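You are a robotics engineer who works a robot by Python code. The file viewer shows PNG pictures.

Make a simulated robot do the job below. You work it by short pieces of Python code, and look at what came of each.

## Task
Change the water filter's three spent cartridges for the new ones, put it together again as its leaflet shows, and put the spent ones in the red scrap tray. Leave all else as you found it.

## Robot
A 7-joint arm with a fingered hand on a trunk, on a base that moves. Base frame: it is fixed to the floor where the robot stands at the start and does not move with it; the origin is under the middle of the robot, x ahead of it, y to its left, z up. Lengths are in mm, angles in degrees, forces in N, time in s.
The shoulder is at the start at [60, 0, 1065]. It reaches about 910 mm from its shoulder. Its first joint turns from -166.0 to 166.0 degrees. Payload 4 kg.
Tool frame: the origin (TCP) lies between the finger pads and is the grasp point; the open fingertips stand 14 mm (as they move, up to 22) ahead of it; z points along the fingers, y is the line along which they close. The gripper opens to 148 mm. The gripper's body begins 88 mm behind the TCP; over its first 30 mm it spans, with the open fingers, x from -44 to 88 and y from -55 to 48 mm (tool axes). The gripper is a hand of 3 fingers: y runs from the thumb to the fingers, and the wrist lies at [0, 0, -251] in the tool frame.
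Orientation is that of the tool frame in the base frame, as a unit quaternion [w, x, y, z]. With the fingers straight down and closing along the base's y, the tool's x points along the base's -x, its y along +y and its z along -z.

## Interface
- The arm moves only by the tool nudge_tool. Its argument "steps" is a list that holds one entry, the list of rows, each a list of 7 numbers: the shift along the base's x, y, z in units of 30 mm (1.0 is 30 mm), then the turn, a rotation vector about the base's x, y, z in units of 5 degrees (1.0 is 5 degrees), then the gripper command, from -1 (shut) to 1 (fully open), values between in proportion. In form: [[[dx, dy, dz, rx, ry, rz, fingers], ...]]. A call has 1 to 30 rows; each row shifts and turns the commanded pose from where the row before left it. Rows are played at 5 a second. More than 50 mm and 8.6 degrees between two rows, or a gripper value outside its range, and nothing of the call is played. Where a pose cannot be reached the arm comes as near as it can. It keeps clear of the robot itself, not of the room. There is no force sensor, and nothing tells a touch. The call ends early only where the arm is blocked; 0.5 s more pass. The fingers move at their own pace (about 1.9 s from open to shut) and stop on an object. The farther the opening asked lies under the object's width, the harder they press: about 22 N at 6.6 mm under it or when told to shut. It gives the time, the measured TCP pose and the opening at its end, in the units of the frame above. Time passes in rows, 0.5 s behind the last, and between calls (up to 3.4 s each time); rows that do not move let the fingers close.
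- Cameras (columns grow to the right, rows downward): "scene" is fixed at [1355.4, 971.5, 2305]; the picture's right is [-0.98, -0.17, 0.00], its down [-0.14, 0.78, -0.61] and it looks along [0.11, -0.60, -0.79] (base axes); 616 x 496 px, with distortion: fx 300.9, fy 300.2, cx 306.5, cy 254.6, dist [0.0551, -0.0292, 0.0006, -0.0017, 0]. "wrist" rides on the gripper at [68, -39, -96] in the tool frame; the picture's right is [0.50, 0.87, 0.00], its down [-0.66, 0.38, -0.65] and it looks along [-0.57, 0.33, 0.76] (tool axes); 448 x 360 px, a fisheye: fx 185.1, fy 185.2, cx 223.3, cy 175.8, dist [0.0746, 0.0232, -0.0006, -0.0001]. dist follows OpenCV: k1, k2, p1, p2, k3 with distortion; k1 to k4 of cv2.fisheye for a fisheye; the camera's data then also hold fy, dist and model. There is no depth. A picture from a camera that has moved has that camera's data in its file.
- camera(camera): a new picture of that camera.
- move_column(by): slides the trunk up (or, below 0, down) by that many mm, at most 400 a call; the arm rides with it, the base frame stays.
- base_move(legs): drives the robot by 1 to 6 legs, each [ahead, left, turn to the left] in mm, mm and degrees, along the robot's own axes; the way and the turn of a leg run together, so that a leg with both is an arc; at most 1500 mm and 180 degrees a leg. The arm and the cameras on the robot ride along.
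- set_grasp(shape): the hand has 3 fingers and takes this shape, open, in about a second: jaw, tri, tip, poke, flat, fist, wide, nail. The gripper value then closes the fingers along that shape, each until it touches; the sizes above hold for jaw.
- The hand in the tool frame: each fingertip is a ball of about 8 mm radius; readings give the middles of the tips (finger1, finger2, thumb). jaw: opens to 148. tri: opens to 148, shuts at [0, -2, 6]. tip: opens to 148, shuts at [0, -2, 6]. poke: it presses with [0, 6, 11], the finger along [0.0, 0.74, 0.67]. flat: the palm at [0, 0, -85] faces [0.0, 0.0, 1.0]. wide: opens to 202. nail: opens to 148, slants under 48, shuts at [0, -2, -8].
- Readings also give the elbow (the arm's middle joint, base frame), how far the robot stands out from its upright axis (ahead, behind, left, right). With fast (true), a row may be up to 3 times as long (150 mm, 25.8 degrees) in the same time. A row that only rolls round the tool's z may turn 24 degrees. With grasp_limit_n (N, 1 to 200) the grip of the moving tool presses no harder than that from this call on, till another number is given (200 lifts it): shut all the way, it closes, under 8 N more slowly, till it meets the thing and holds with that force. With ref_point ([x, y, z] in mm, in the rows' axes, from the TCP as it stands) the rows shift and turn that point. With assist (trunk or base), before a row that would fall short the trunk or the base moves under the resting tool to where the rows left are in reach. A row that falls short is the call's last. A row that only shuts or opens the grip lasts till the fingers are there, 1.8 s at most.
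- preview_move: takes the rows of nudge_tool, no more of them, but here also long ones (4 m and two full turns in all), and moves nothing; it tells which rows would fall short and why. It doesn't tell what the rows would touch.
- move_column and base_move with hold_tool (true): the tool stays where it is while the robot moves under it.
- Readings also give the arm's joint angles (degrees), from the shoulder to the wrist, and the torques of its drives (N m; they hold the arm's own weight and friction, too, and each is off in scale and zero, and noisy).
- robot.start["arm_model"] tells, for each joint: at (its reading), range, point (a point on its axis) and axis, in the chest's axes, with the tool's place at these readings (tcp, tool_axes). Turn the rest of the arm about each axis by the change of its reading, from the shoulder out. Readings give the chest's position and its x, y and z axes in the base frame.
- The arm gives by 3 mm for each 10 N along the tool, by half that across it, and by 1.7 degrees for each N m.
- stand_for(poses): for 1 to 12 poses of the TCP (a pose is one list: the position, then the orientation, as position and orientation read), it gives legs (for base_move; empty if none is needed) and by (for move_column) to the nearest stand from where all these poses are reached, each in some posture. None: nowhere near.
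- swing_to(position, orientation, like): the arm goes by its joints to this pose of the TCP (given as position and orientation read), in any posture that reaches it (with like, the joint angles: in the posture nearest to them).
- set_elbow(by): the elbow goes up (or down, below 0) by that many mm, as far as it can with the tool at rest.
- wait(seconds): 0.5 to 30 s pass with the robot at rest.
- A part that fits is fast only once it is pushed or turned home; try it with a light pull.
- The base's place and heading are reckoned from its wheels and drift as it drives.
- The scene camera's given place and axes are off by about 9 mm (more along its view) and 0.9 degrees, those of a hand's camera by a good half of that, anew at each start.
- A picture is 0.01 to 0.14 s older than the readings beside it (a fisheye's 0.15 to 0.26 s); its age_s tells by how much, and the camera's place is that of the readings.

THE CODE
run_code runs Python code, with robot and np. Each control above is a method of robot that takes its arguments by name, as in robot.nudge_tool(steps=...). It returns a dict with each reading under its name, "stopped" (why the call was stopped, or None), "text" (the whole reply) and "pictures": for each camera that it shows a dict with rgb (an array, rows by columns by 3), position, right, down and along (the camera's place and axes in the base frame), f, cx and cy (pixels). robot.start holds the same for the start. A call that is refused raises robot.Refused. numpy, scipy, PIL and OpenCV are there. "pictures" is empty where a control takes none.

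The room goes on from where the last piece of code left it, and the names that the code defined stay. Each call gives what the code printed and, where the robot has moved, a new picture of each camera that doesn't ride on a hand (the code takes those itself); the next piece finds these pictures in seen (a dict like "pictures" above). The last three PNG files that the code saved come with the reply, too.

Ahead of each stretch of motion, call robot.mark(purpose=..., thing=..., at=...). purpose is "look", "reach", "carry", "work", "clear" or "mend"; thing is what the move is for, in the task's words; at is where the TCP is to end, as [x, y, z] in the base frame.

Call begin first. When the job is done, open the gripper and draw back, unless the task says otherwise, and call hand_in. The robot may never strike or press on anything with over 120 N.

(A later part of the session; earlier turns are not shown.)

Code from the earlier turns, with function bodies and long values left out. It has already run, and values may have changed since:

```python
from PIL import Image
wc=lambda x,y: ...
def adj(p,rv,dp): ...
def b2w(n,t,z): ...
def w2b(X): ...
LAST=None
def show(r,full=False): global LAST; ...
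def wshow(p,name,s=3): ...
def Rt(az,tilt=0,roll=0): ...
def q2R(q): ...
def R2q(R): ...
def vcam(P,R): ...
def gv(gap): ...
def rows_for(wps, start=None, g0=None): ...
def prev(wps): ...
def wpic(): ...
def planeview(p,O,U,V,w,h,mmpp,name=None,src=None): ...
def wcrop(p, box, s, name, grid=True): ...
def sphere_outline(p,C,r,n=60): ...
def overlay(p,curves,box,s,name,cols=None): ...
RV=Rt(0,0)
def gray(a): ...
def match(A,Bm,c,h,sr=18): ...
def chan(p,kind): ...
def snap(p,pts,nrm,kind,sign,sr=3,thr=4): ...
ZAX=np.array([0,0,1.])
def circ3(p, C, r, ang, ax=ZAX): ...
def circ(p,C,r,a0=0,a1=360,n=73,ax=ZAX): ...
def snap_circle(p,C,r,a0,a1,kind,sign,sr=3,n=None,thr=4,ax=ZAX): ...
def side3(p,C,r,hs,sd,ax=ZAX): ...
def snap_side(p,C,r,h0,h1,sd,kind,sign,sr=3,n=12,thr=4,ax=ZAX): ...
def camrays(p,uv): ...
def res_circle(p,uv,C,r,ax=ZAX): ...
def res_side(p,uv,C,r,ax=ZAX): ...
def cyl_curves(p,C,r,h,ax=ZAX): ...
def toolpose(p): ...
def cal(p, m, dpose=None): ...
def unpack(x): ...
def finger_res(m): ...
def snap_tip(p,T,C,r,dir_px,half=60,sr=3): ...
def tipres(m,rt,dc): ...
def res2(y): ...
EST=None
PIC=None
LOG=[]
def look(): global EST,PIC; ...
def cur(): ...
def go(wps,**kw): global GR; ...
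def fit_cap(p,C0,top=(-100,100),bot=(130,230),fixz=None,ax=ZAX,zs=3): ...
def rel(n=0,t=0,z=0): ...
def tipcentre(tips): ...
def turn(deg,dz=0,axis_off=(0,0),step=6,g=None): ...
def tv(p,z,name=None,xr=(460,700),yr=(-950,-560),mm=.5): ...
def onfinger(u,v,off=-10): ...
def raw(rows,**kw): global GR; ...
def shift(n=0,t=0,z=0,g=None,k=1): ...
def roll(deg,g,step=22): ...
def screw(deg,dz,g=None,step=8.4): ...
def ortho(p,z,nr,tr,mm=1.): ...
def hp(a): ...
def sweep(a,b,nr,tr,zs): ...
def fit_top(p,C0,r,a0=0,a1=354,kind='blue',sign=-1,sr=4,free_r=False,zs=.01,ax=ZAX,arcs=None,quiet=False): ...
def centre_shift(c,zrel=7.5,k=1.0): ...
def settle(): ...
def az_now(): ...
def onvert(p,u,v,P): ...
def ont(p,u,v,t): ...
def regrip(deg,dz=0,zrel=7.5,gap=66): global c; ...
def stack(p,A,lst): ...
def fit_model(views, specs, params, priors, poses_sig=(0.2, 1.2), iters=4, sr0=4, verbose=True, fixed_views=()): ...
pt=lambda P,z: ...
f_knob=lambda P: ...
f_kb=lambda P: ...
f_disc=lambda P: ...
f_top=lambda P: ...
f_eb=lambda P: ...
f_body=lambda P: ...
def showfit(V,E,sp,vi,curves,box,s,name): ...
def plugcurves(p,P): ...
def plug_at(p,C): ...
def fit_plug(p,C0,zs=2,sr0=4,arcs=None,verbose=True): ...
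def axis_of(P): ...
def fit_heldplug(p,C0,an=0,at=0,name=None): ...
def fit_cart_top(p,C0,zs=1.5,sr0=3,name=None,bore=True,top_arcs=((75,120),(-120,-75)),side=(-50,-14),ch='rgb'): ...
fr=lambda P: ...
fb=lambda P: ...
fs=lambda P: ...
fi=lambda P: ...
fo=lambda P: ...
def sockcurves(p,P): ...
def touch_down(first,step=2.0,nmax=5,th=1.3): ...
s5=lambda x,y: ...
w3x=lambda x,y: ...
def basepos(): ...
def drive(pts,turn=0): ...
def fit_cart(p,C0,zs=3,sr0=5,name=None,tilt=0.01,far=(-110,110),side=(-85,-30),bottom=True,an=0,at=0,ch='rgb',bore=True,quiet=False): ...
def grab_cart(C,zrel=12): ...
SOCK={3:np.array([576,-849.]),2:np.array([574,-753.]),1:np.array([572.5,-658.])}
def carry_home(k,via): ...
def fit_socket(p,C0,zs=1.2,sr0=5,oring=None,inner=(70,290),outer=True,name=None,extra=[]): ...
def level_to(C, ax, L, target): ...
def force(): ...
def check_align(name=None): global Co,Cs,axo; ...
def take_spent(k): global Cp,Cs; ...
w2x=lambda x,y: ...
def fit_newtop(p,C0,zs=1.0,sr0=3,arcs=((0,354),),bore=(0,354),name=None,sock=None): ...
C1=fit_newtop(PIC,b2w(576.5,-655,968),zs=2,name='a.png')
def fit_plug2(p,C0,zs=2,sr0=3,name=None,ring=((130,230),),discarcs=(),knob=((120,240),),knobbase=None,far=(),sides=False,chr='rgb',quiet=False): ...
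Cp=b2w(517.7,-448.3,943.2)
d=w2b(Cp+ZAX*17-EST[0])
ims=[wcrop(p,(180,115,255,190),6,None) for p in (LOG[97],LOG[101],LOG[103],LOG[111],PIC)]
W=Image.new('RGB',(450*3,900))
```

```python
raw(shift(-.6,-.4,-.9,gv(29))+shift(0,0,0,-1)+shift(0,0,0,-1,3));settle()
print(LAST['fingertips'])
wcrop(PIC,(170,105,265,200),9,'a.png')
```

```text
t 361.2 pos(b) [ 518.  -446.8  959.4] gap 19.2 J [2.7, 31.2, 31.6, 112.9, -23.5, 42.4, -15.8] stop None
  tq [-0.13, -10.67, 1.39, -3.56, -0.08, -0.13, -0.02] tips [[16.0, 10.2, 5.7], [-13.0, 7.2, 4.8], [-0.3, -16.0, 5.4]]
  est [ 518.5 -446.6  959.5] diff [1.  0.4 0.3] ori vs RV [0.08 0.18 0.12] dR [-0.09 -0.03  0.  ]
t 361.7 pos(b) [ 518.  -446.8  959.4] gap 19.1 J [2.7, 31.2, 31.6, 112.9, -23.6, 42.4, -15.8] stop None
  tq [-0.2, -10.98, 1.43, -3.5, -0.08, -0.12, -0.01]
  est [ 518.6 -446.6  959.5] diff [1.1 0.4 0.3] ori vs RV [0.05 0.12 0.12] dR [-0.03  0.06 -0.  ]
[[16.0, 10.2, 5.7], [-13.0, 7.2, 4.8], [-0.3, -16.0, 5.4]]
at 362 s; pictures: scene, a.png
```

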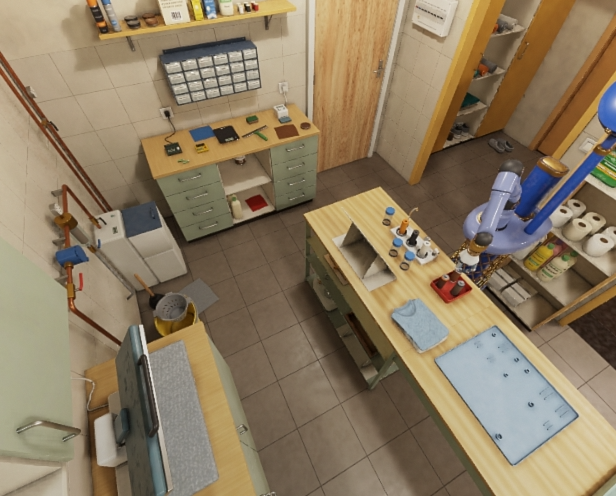

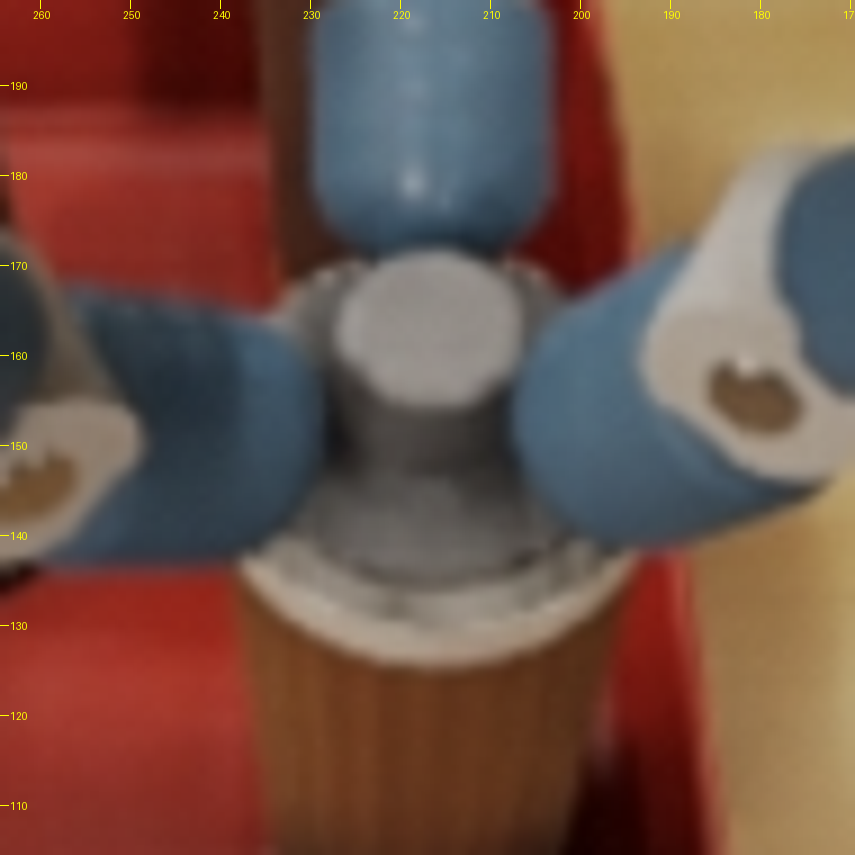

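```python
robot.mark(purpose="carry",thing="top plug to the new white cartridge",at=list(map(float,C1+ZAX*19.5)))
rows=[]
for dz in (.8,.8,.8,1.5,3,5,7,8): rows+=shift(0,0,dz,-1)
raw(rows);settle()
print(LAST['fingertips'])
Ch,axh=fit_heldplug(PIC,EST[0]+b2w(0,-.5,-16.5),name='a.png');wshow(PIC,'b.png',3)
```

```text
t 363.8 pos(b) [ 517.1 -447.1  984.1] gap 19.2 J [4.1, 28.3, 33.2, 112.1, -21.2, 45.8, -17.6] stop None
  tq [-0.62, -11.33, 1.96, -4.82, 0.03, 0.14, -0.04] tips [[16.0, 10.2, 5.7], [-13.0, 7.2, 4.8], [-0.3, -16.0, 5.4]]
  est [ 517.5 -447.3  984.7] diff [ 0.9 -0.5  1.2] ori vs RV [0.05 0.11 0.01] dR [-0.02  0.03  0.03]
t 364.3 pos(b) [ 516.9 -447.   983.9] gap 19.2 J [4.0, 28.3, 33.2, 112.1, -21.2, 45.8, -17.6] stop None
  tq [-0.27, -11.43, 1.82, -4.59, 0.0, 0.01, -0.03]
  est [ 517.4 -447.3  984.5] diff [ 0.9 -0.6  1.3] ori vs RV [0.   0.16 0.03] dR [ 0.07 -0.01  0.06]
[[16.0, 10.2, 5.7], [-13.0, 7.2, 4.8], [-0.3, -16.0, 5.4]]
held plug rel [ -0.5   0.  -16.1] tilt -7.5 -0.5 [13, 2, 0, 23, 20]
at 364 s; pictures: scene, a.png, b.png
```

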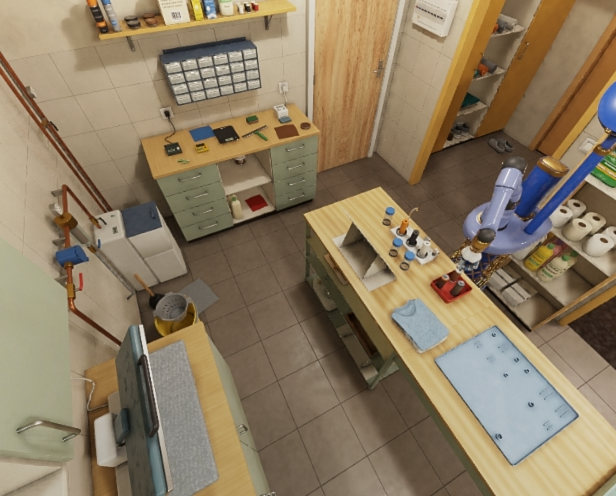

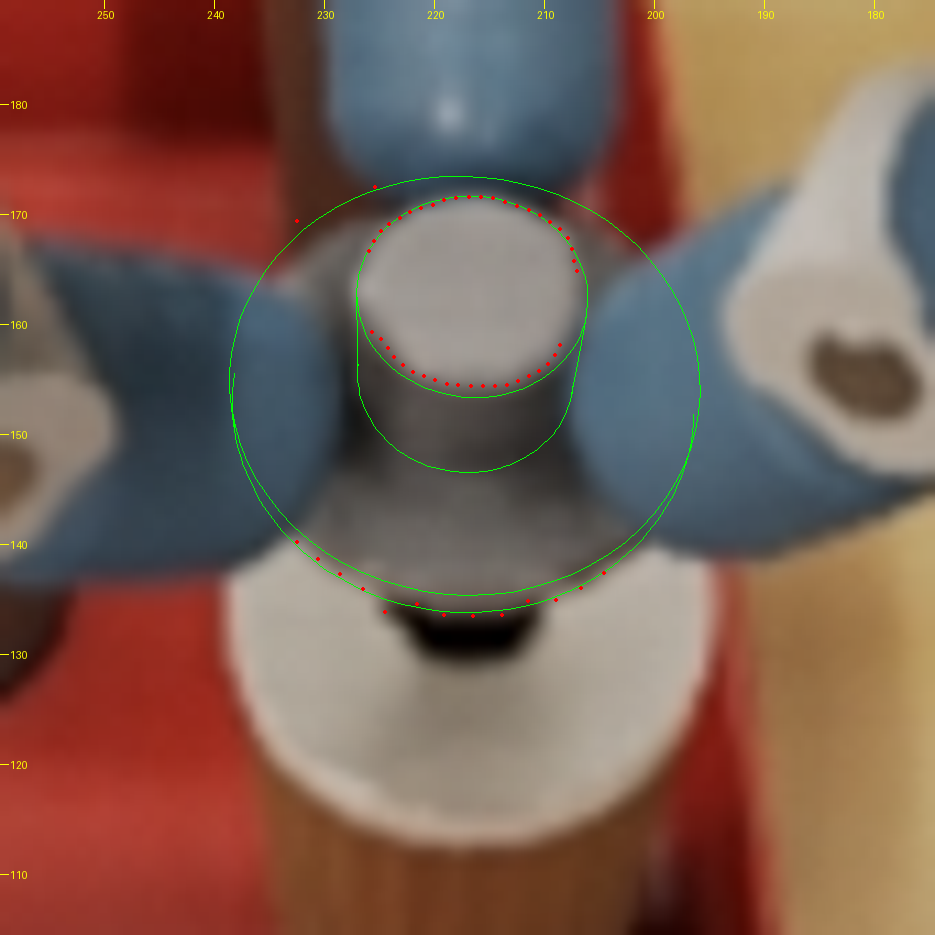

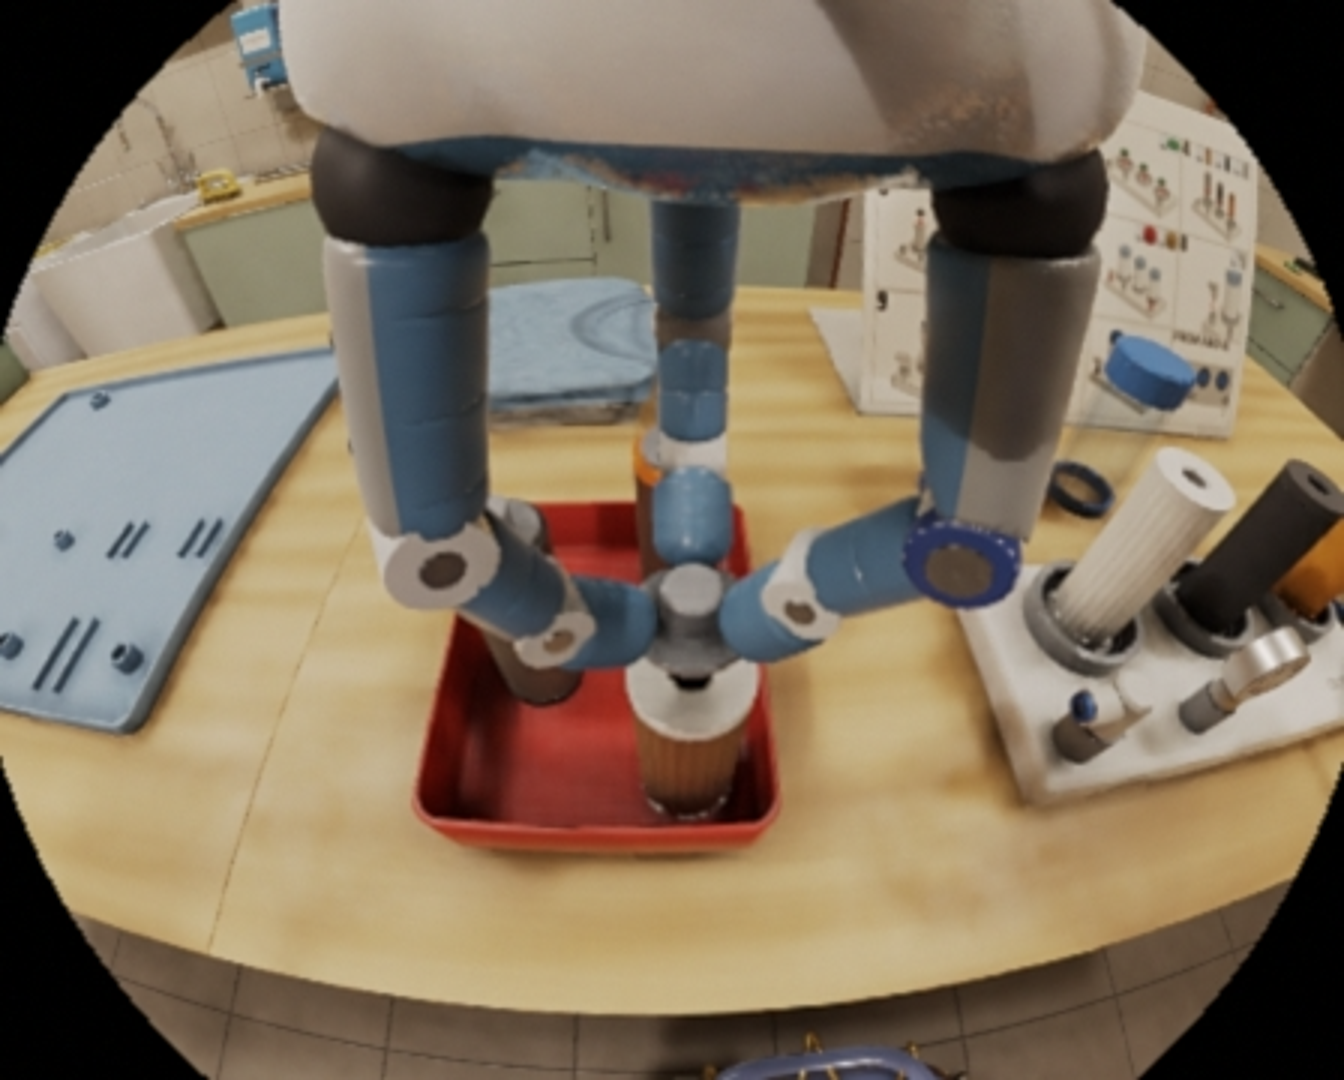

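```python
pg=LOG[-3]
Cg=fit_plug2(pg,pg['tcp']+b2w(0,0,-16.6),zs=.3,ring=((150,210),),discarcs=((150,210),));RELP=Cg-pg['tcp']
Cref=fit_newtop(PIC,b2w(517.7,-447,940),zs=.3,arcs=((90,270),),bore=(140,220),name='a.png')
tgt=b2w(576.3,-654.5,968)+ZAX*3.05-RELP
go([(b2w(525,-475,1008),RV,-1,14),(tgt+b2w(-6,22,24),RV,-1,26),(tgt+ZAX*17,RV,-1,10)]);settle()
C1=fit_newtop(PIC,b2w(576.3,-654.5,968),zs=.3,arcs=((100,260),),bore=None,name='b.png')
Cs=fit_socket(PIC,b2w(*SOCK[1],877.4),sr0=3)
wcrop(PIC,(170,105,265,200),9,'c.png')
```

```text
plug [ 517.6 -446.8  942.8] rel [ -1.   -0.2 -16.8] [10, 20, 10]
new top [ 514.1 -448.3  939.9] rel [ -3.3  -1.  -44.6] bore r 4.41 [30, 13]
t 367.2 pos(b) [ 577.5 -652.1 1003.7] gap 19.1 J [30.4, 28.8, 31.6, 106.3, -19.3, 49.9, -48.2] stop None
  tq [-0.66, -12.53, 1.65, -4.75, -0.08, -0.04, 0.0] tips [[16.0, 10.2, 5.7], [-13.0, 7.2, 4.8], [-0.3, -16.0, 5.4]]
  est [ 577.6 -652.  1003.8] diff [0.2 0.1 0.3] ori vs RV [-0.1  -0.31  0.  ] dR [ 0.17 -0.04  0.01]
t 367.7 pos(b) [ 577.4 -651.8 1003.8] gap 19.1 J [30.3, 28.7, 31.6, 106.4, -19.3, 49.9, -48.1] stop None
  tq [-0.2, -12.52, 1.84, -4.9, -0.02, 0.04, -0.03]
  est [ 577.6 -651.7 1003.9] diff [0.3 0.1 0.2] ori vs RV [-0.12 -0.33  0.01] dR [ 0.13 -0.08  0.02]
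new top [ 576.9 -654.7  968. ] rel [ -0.7  -2.9 -35.9] bore r 6.0 [26]
socket [ 576.2 -655.6  879.1] rel [  -1.3   -3.8 -124.8] [36, 6, 3, 10]
at 368 s; pictures: scene, a.png, b.png, c.png
```

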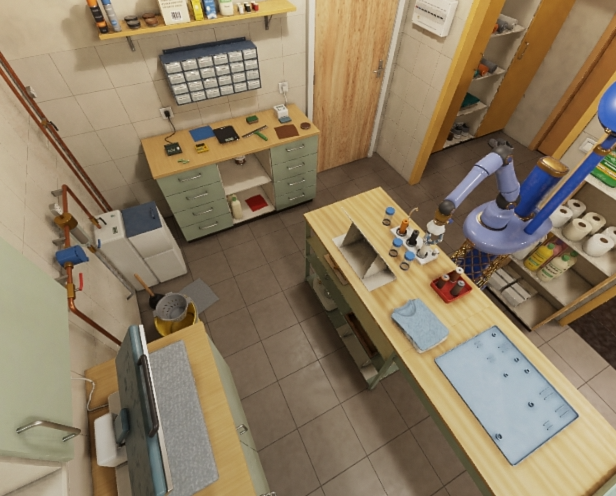

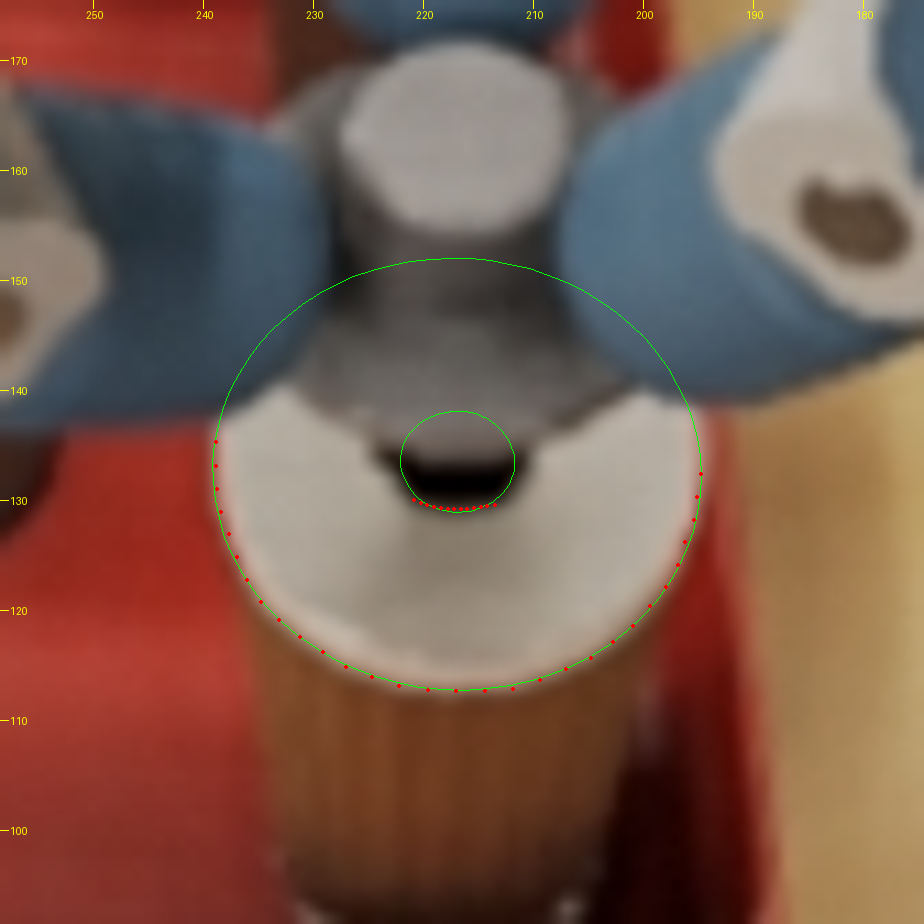

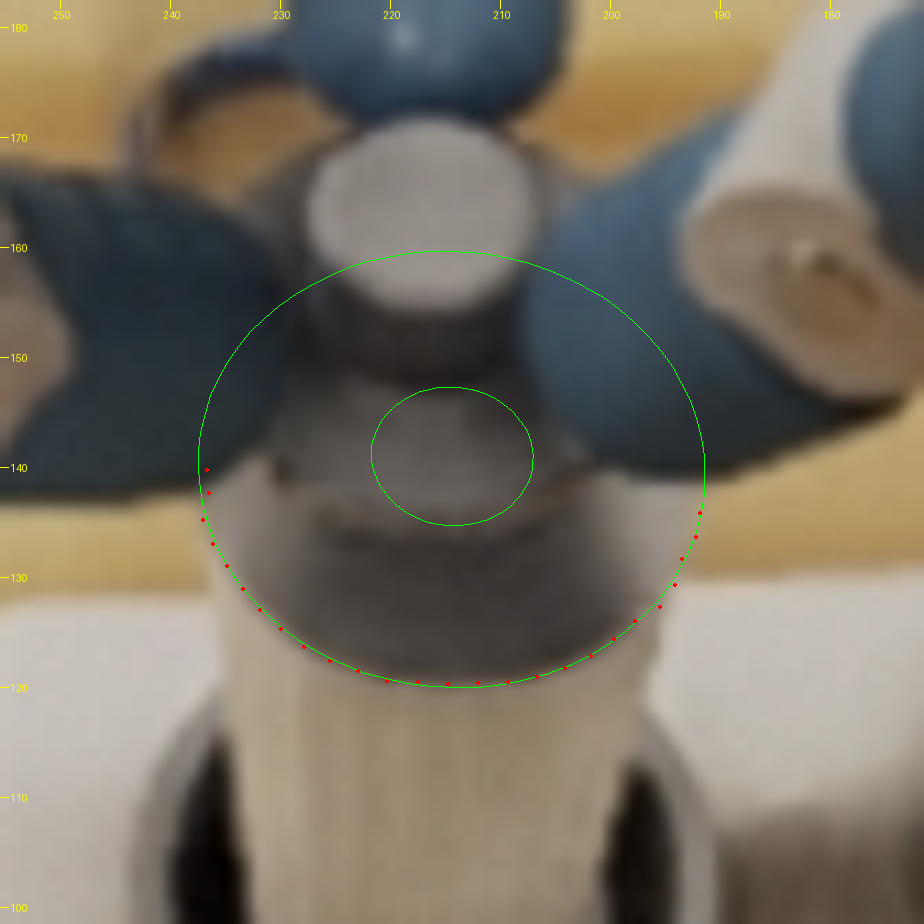

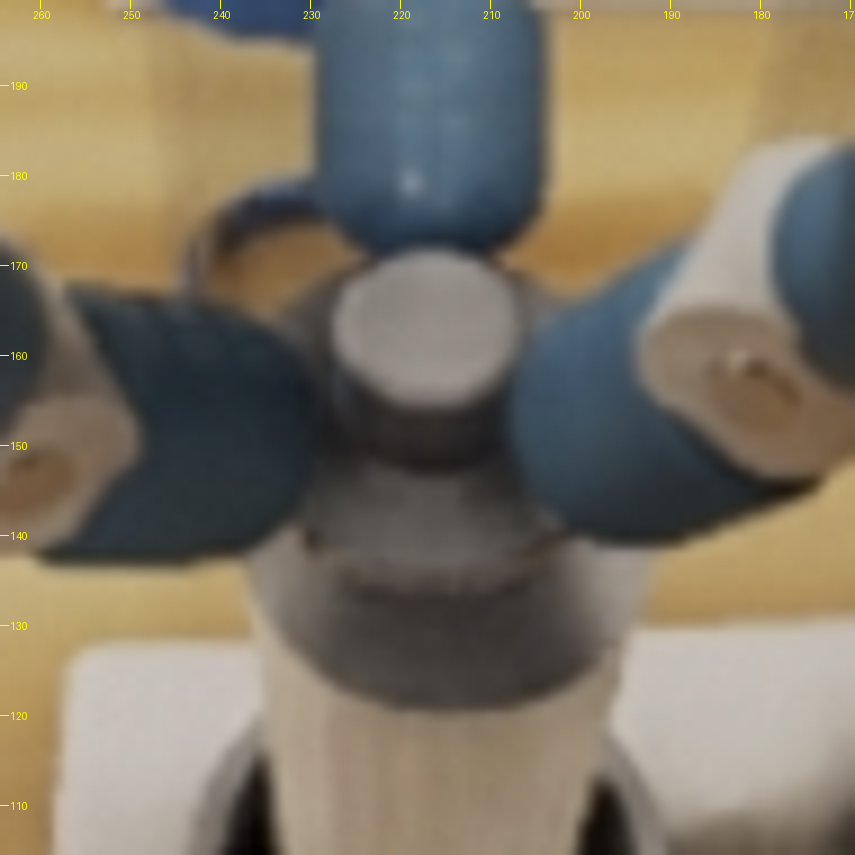

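```python
T0=LAST['joint torques']
def plug_off(k,name='b.png',z=968):
    global C1
    C1=fit_newtop(PIC,b2w(*w2b(C1)[:2],z),zs=.3,arcs=((105,255),),bore=None,name=name,sr0=2.5)
    Cs=fit_socket(PIC,b2w(*SOCK[k],877.4),sr0=3)
    d=w2b(C1+ZAX*3.05-EST[0]-RELP);print('plug offset',d.round(2),'F',force());return d
raw(shift(.3,-1.7,-2.5)+shift(0,0,-2.5));settle();d=plug_off(1)
```

```text
t 368.4 pos(b) [ 577.8 -653.7  999.6] gap 19.1 J [30.3, 29.3, 31.3, 106.4, -19.6, 49.4, -48.1] stop None
  tq [-0.43, -12.34, 1.63, -4.71, -0.04, -0.03, -0.02] tips [[16.0, 10.2, 5.7], [-13.0, 7.2, 4.8], [-0.3, -16.0, 5.4]]
  est [ 578.2 -653.8  999.6] diff [ 0.9 -0.1 -0. ] ori vs RV [-0.19 -0.28  0.01] dR [-0.01  0.03  0.01]
t 368.9 pos(b) [ 577.8 -653.6  999.7] gap 19.1 J [30.3, 29.2, 31.3, 106.4, -19.6, 49.4, -48.1] stop None
  tq [-0.22, -12.45, 1.89, -4.87, 0.0, 0.05, -0.04]
  est [ 578.2 -653.6  999.6] diff [ 0.9 -0.1 -0.1] ori vs RV [-0.18 -0.29 -0.  ] dR [ 0.01  0.01 -0.  ]
new top [ 576.7 -655.   968. ] rel [ -1.5  -1.3 -31.7] bore r 6.0 [25]
socket [ 576.  -656.1  879.3] rel [  -2.2   -2.5 -120.3] [36, 6, 3, 10]
plug offset [ -0.45  -1.09 -11.85] F 0.1
at 369 s; pictures: scene, b.png
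```

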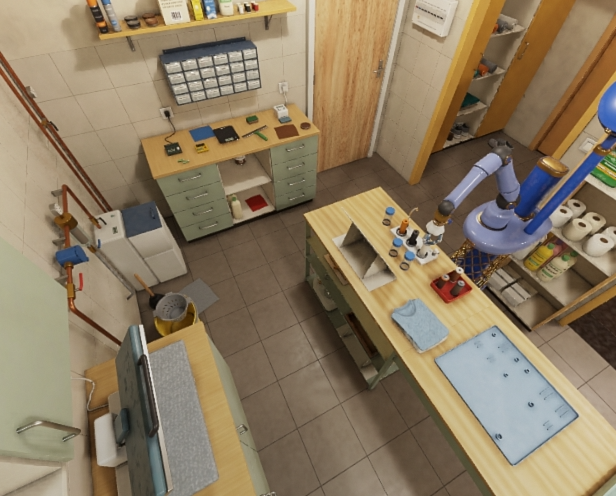

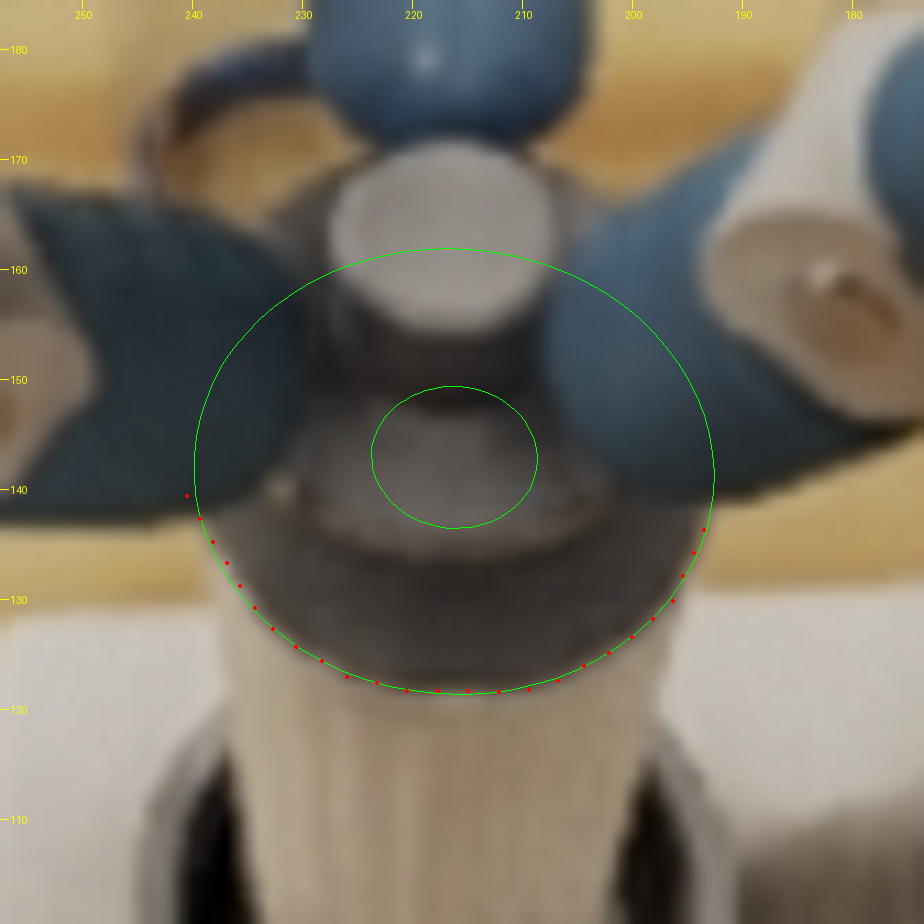

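```python
raw(shift(-.7,-.8,-2)+shift(0,0,-6,None,3));settle();d=plug_off(1)
```

```text
t 370.0 pos(b) [ 578.6 -655.5  991.7] gap 19.1 J [30.2, 29.9, 30.9, 106.8, -20.1, 48.3, -47.9] stop None
  tq [-0.3, -12.38, 1.7, -4.52, -0.06, -0.01, -0.01] tips [[16.0, 10.2, 5.7], [-13.0, 7.2, 4.8], [-0.3, -16.0, 5.4]]
  est [ 578.4 -655.5  992. ] diff [-0.4  0.   0.6] ori vs RV [-0.12 -0.31  0.12] dR [ 0.13 -0.04  0.  ]
t 370.5 pos(b) [ 578.5 -655.6  991.8] gap 19.1 J [30.2, 29.9, 30.9, 106.8, -20.1, 48.3, -47.9] stop None
  tq [-0.18, -12.66, 1.76, -4.94, -0.04, 0.03, -0.04]
  est [ 578.3 -655.5  992.1] diff [-0.4  0.2  0.6] ori vs RV [-0.13 -0.31  0.06] dR [ 0.11 -0.05  0.11]
new top [ 577.7 -655.8  968. ] rel [ -0.6  -0.3 -24.1] bore r 6.0 [21]
socket [ 576.8 -656.2  878.6] rel [  -1.5   -0.7 -113.5] [36, 6, 4, 10]
plug offset [ 0.45 -0.02 -4.23] F -0.2
at 371 s; pictures: scene, b.png
```

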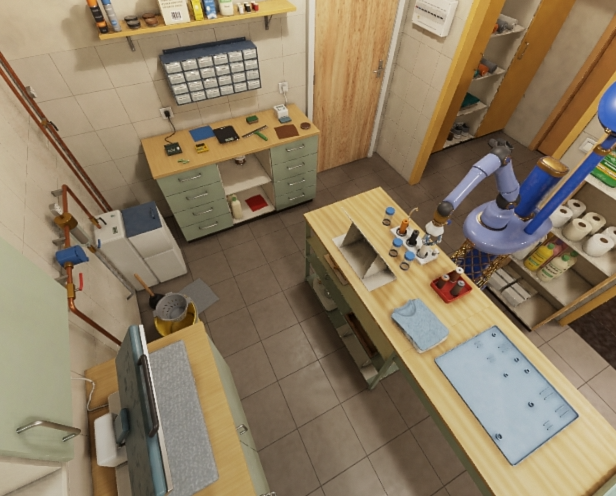

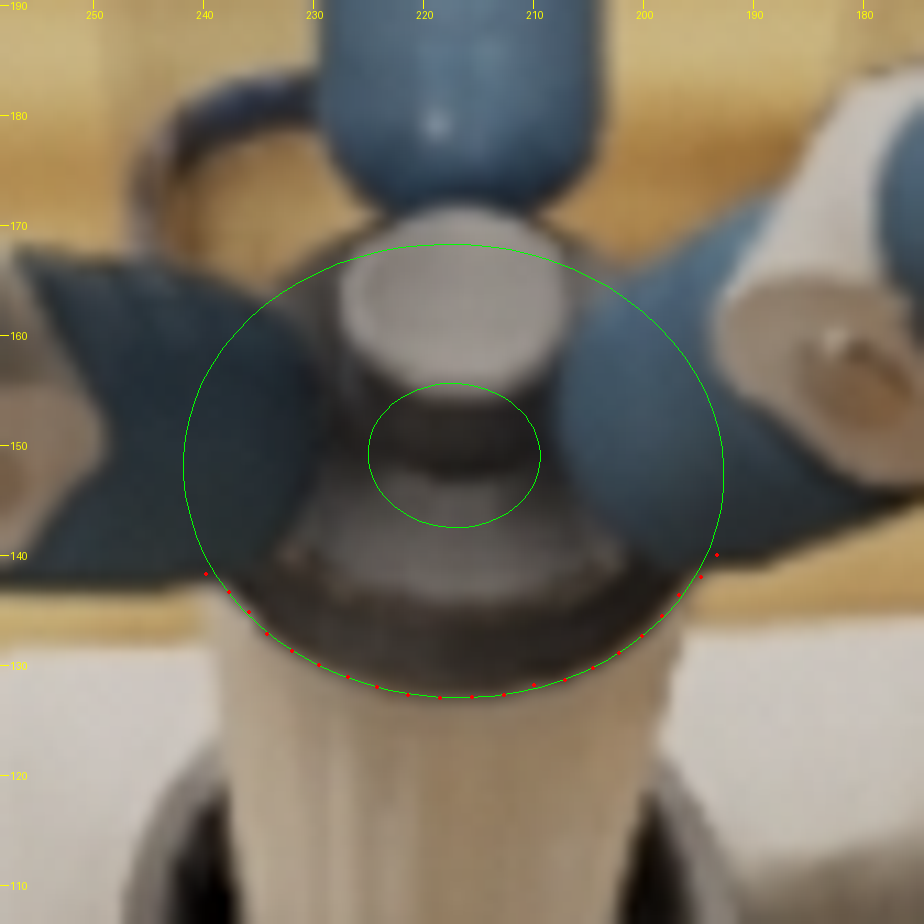

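```python
raw(shift(0,0,-5.5,None,2)+shift());print('F',force())
for k in range(3):
    if force()>4: break
    raw(shift(0,0,-1.3)+shift());print('F',force())
settle();print('F',force());wcrop(PIC,(170,105,265,200),9,'c.png')
```

```text
t 371.5 pos(b) [ 576.6 -655.5  987.1] gap 19.2 J [30.1, 30.3, 30.7, 107.3, -20.3, 47.6, -47.8] stop None
  tq [0.17, -10.93, 1.2, -3.82, -0.14, 0.17, -0.06] tips [[16.0, 10.2, 5.7], [-13.0, 7.2, 4.8], [-0.3, -16.0, 5.4]]
  est [ 576.3 -655.4  987.7] diff [-0.6  0.3  1.2] ori vs RV [ 0.   -0.29  0.02] dR [ 0.06 -0.07  0.04]
F 3.5
t 372.0 pos(b) [ 577.3 -655.5  986.9] gap 19.2 J [30.0, 30.4, 30.6, 107.0, -20.3, 47.7, -47.8] stop None
  tq [-0.03, -10.14, 1.06, -3.74, -0.15, 0.02, -0.05] tips [[16.5, 9.6, 4.9], [-13.0, 7.2, 4.8], [-0.3, -16.0, 5.4]]
  est [ 576.9 -655.   987.3] diff [-0.8  0.9  0.9] ori vs RV [-0.03 -0.23  0.08] dR [-0.01  0.04 -0.08]
F 4.3
t 372.5 pos(b) [ 577.3 -655.5  986.9] gap 19.2 J [30.0, 30.4, 30.6, 107.0, -20.3, 47.8, -47.8] stop None
  tq [0.01, -10.18, 1.05, -3.49, -0.16, -0.08, -0.03]
  est [ 576.9 -655.   987.3] diff [-0.8  0.9  0.9] ori vs RV [-0.08 -0.2   0.02] dR [ 0.09 -0.01  0.03]
F 4.7
at 373 s; pictures: scene, c.png
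```

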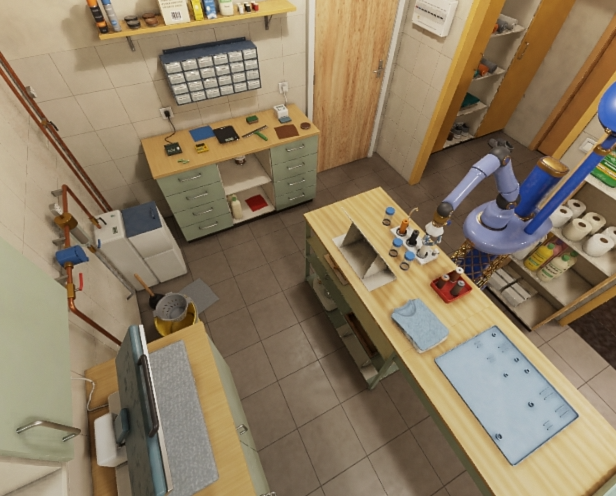

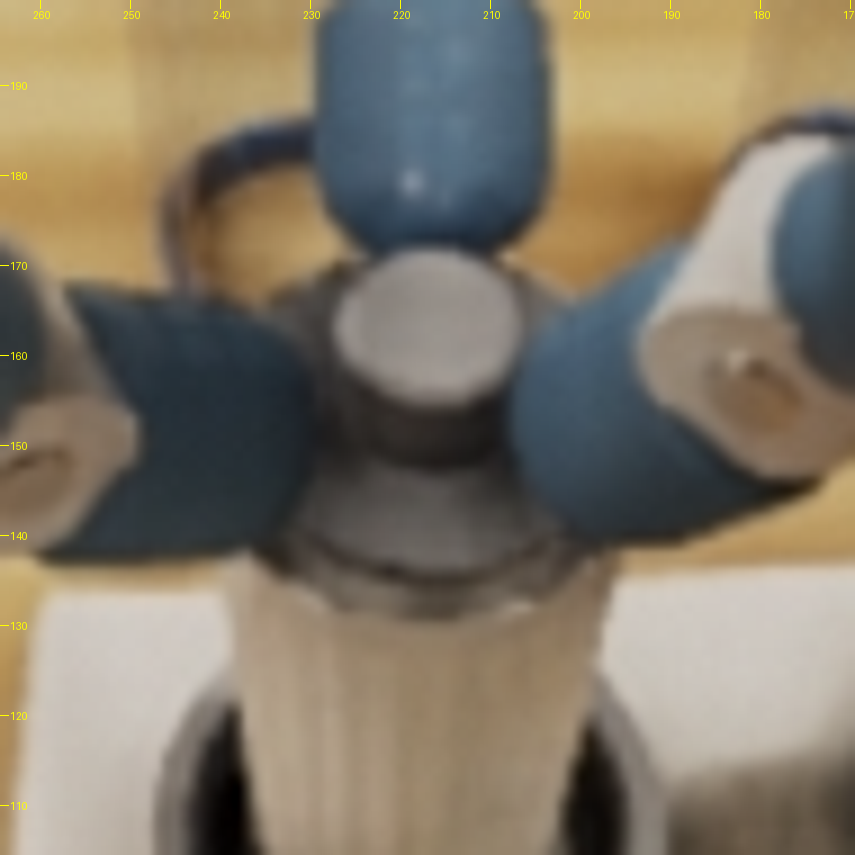

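```python
robot.mark(purpose="clear",thing="top plug on the new white cartridge",at=list(map(float,rel(0,0,26))))
raw(shift(0,0,2,gv(29))+shift(0,0,1,gv(29))+shift(0,0,20,gv(29),2))
Cp=b2w(568.5,-383.5,943)
robot.mark(purpose="reach",thing="top plug on the spent black cartridge",at=list(map(float,Cp+ZAX*16.8)))
pa=PIC
go([(b2w(571,-560,1012),RV,gv(29),30),(b2w(568.5,-410,998),RV,gv(29),35),(b2w(568.5,-382.5,983),RV,gv(29),15)]);settle()
Cq=fit_plug2(PIC,Cp,zs=.5,name='a.png',ring=(),far=(),discarcs=((120,240),),knob=((110,250),));wshow(PIC,'b.png',2);wcrop(pa,(170,85,265,180),9,'c.png')
```

```text
t 373.7 pos(b) [ 576.5 -655.4 1007. ] gap 29.3 J [30.8, 28.3, 31.5, 106.1, -18.8, 50.4, -48.9] stop None
  tq [-0.51, -12.53, 2.05, -4.87, 0.05, 0.13, -0.01] tips [[19.4, 10.9, 6.2], [-19.7, 12.2, 5.7], [-0.1, -23.5, 5.8]]
  est [ 577.1 -655.5 1007.2] diff [ 1.2 -0.2  0.5] ori vs RV [-0.11 -0.32  0.05] dR [ 0.16 -0.07  0.11]
t 376.6 pos(b) [ 568.4 -382.6  983.8] gap 29.1 J [-5.6, 38.4, 30.5, 94.2, -22.9, 53.8, -14.3] stop None
  tq [0.35, -14.48, 2.33, -5.23, 0.04, 0.04, -0.05] tips [[19.4, 10.9, 6.2], [-19.7, 12.2, 5.7], [-0.2, -21.7, 6.2]]
  est [ 569.1 -382.8  983.6] diff [ 1.5 -0.5 -0.5] ori vs RV [-0.04  0.2   0.01] dR [-0.14 -0.11  0.02]
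t 377.1 pos(b) [ 568.7 -383.5  985.7] gap 29.1 J [-5.6, 38.4, 30.5, 94.2, -22.9, 53.8, -14.4] stop None
  tq [-0.18, -14.67, 2.33, -4.73, 0.0, 0.03, -0.04]
  est [ 569.  -383.   985.5] diff [ 0.5  0.9 -0.4] ori vs RV [0.05 0.18 0.  ] dR [-0.15 -0.03  0.  ]
plug [ 569.5 -380.3  943.1] rel [  0.5   2.7 -42.4] [23, 20]
at 377 s; pictures: scene, a.png, b.png, c.png
```

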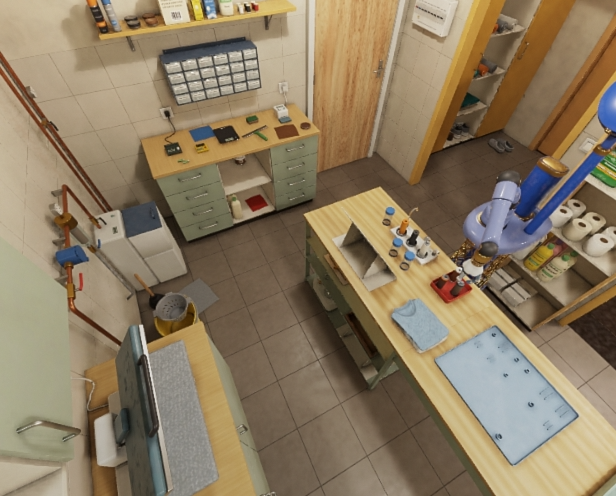

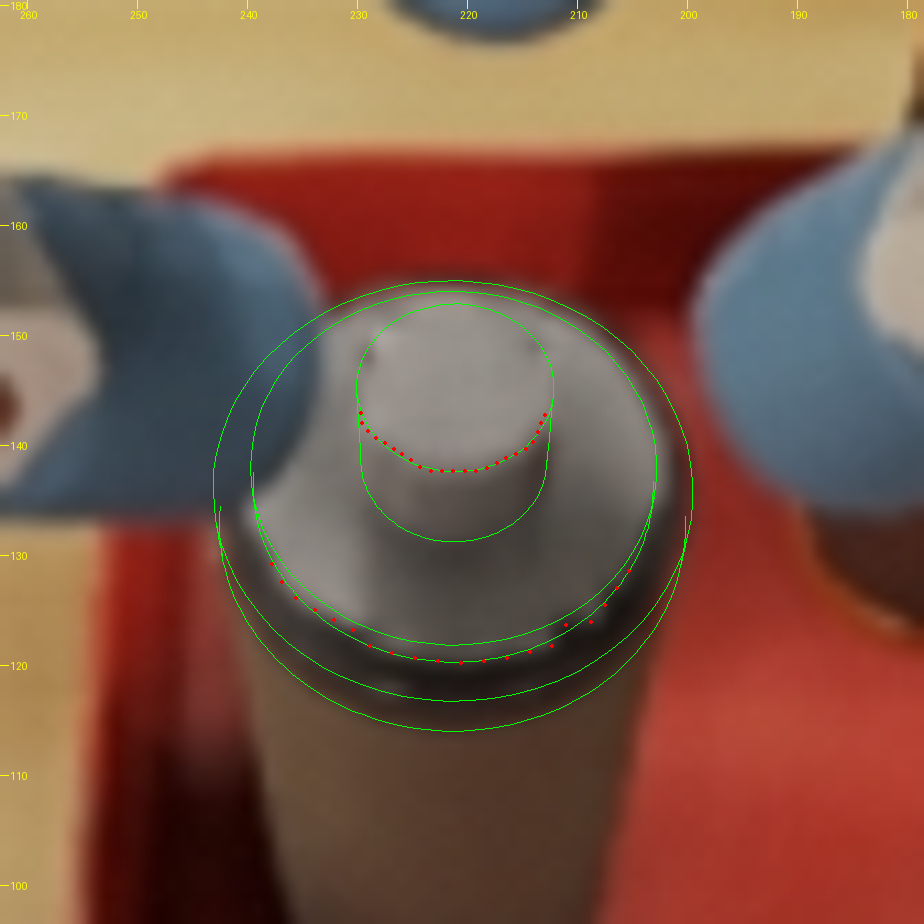

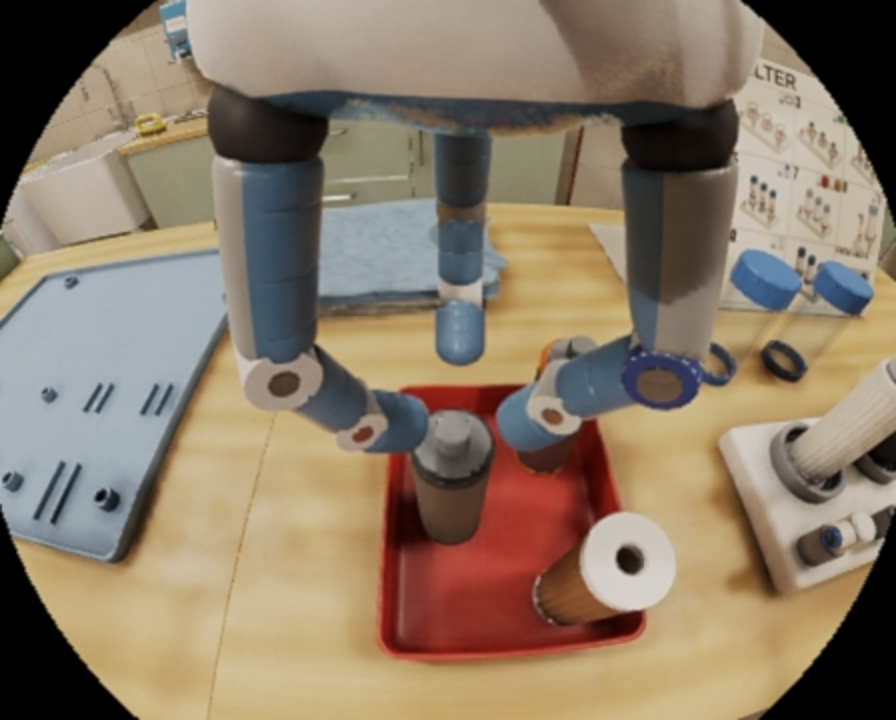

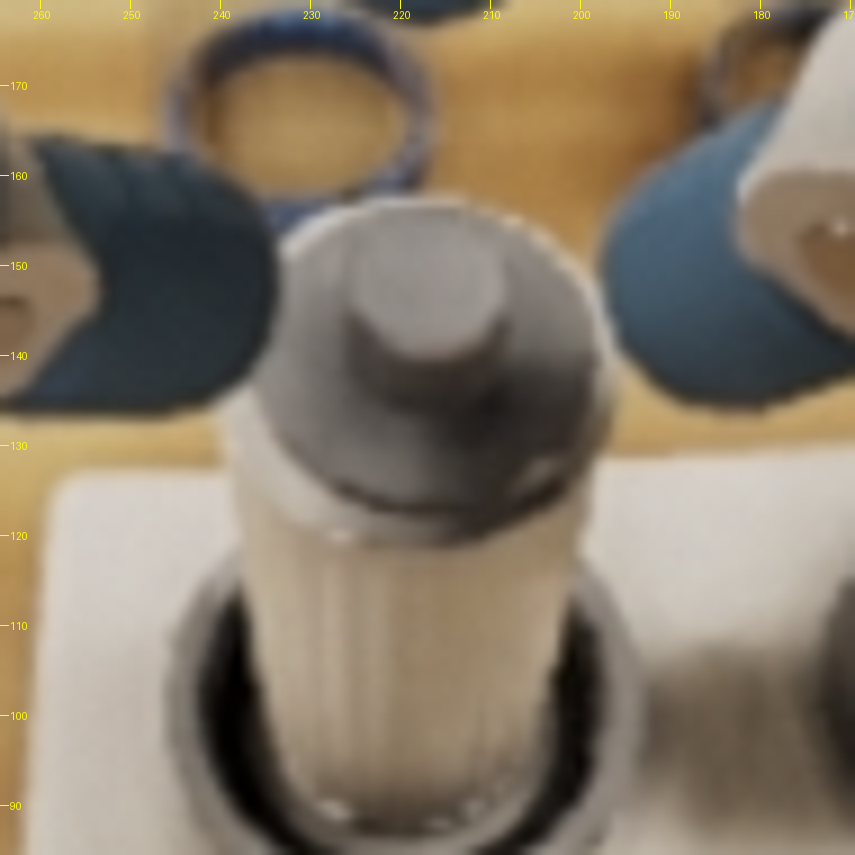

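```python
Cp=Cq
raw(shift(1.2,2.2,-10,None,1)+shift(0,0,-15,None,3));settle()
Cq=fit_plug2(PIC,Cp,zs=.5,name='a.png',ring=(),discarcs=((145,215),),knob=((110,250),))
```

```text
t 378.2 pos(b) [ 569.9 -379.   957.9] gap 29.2 J [-5.7, 41.5, 30.7, 94.6, -25.6, 51.3, -12.2] stop None
  tq [0.17, -14.79, 2.48, -4.47, -0.05, -0.01, -0.04] tips [[19.4, 10.9, 6.2], [-19.7, 12.2, 5.7], [-0.2, -21.7, 6.2]]
  est [ 569.8 -379.1  958.2] diff [-0.1 -0.2  0.6] ori vs RV [0.06 0.22 0.01] dR [ 0.06 -0.07  0.01]
t 378.7 pos(b) [ 569.8 -378.8  958.1] gap 29.2 J [-5.7, 41.4, 30.7, 94.6, -25.6, 51.2, -12.2] stop None
  tq [-0.17, -15.07, 2.38, -4.86, 0.0, 0.04, -0.04]
  est [ 569.8 -378.9  958.4] diff [-0.1 -0.2  0.6] ori vs RV [0.12 0.16 0.01] dR [-0.01 -0.06  0.02]
plug [ 572.5 -379.3  937.6] rel [  2.7  -0.4 -20.8] [23, 11]
at 379 s; pictures: scene, a.png
```

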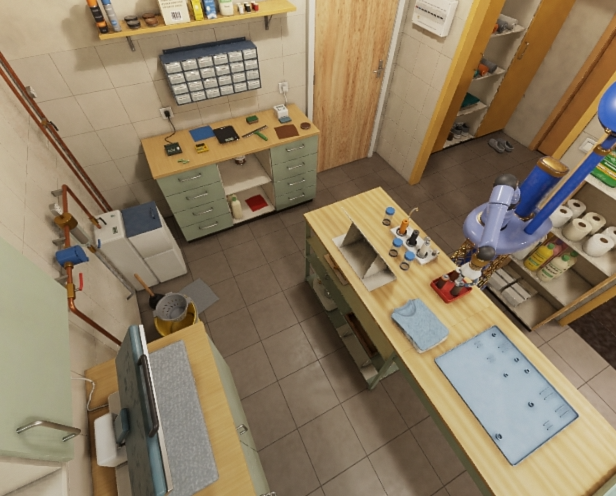

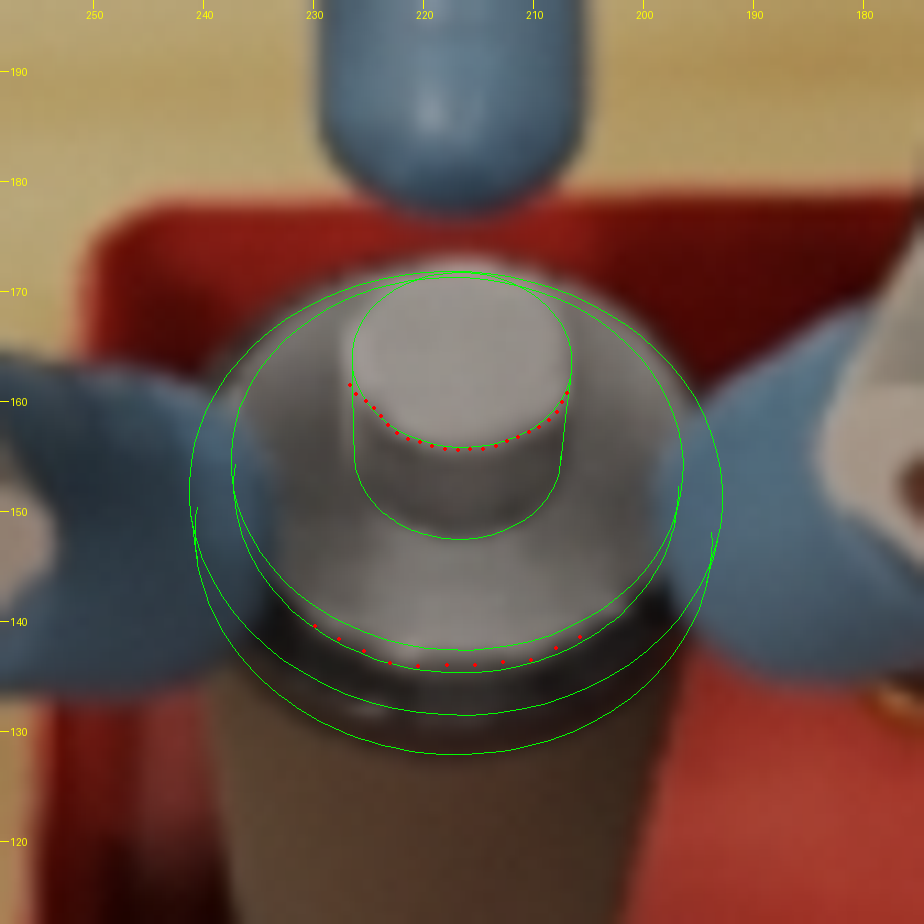

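```python
raw(shift(0,0,1.2,gv(29))+shift(0,0,0,-1,4));settle()
print(LAST['fingertips']);pg=PIC
wcrop(PIC,(170,105,265,200),9,'a.png')
```

```text
t 380.3 pos(b) [ 570.5 -380.   961.6] gap 12.2 J [-5.6, 41.1, 30.9, 94.5, -25.4, 51.4, -12.4] stop None
  tq [-0.09, -13.53, 2.01, -3.92, -0.03, 0.11, -0.04] tips [[16.1, 9.0, 7.0], [-12.8, 8.1, 7.0], [0.0, -15.2, 6.9]]
  est [ 570.6 -379.9  961.6] diff [0.4 0.2 0.1] ori vs RV [ 0.11 -0.01  0.08] dR [ 0.02  0.1  -0.08]
t 380.8 pos(b) [ 570.4 -380.1  961.6] gap 12.6 J [-5.6, 41.1, 30.9, 94.5, -25.4, 51.4, -12.4] stop None
  tq [-0.06, -13.5, 2.06, -4.02, -0.03, 0.08, -0.05]
  est [ 570.6 -379.9  961.7] diff [0.4 0.3 0.2] ori vs RV [ 0.11 -0.01  0.08] dR [ 0.03  0.1  -0.07]
[[16.1, 9.0, 7.0], [-12.8, 8.1, 7.0], [0.0, -15.2, 6.9]]
at 381 s; pictures: scene, a.png
```

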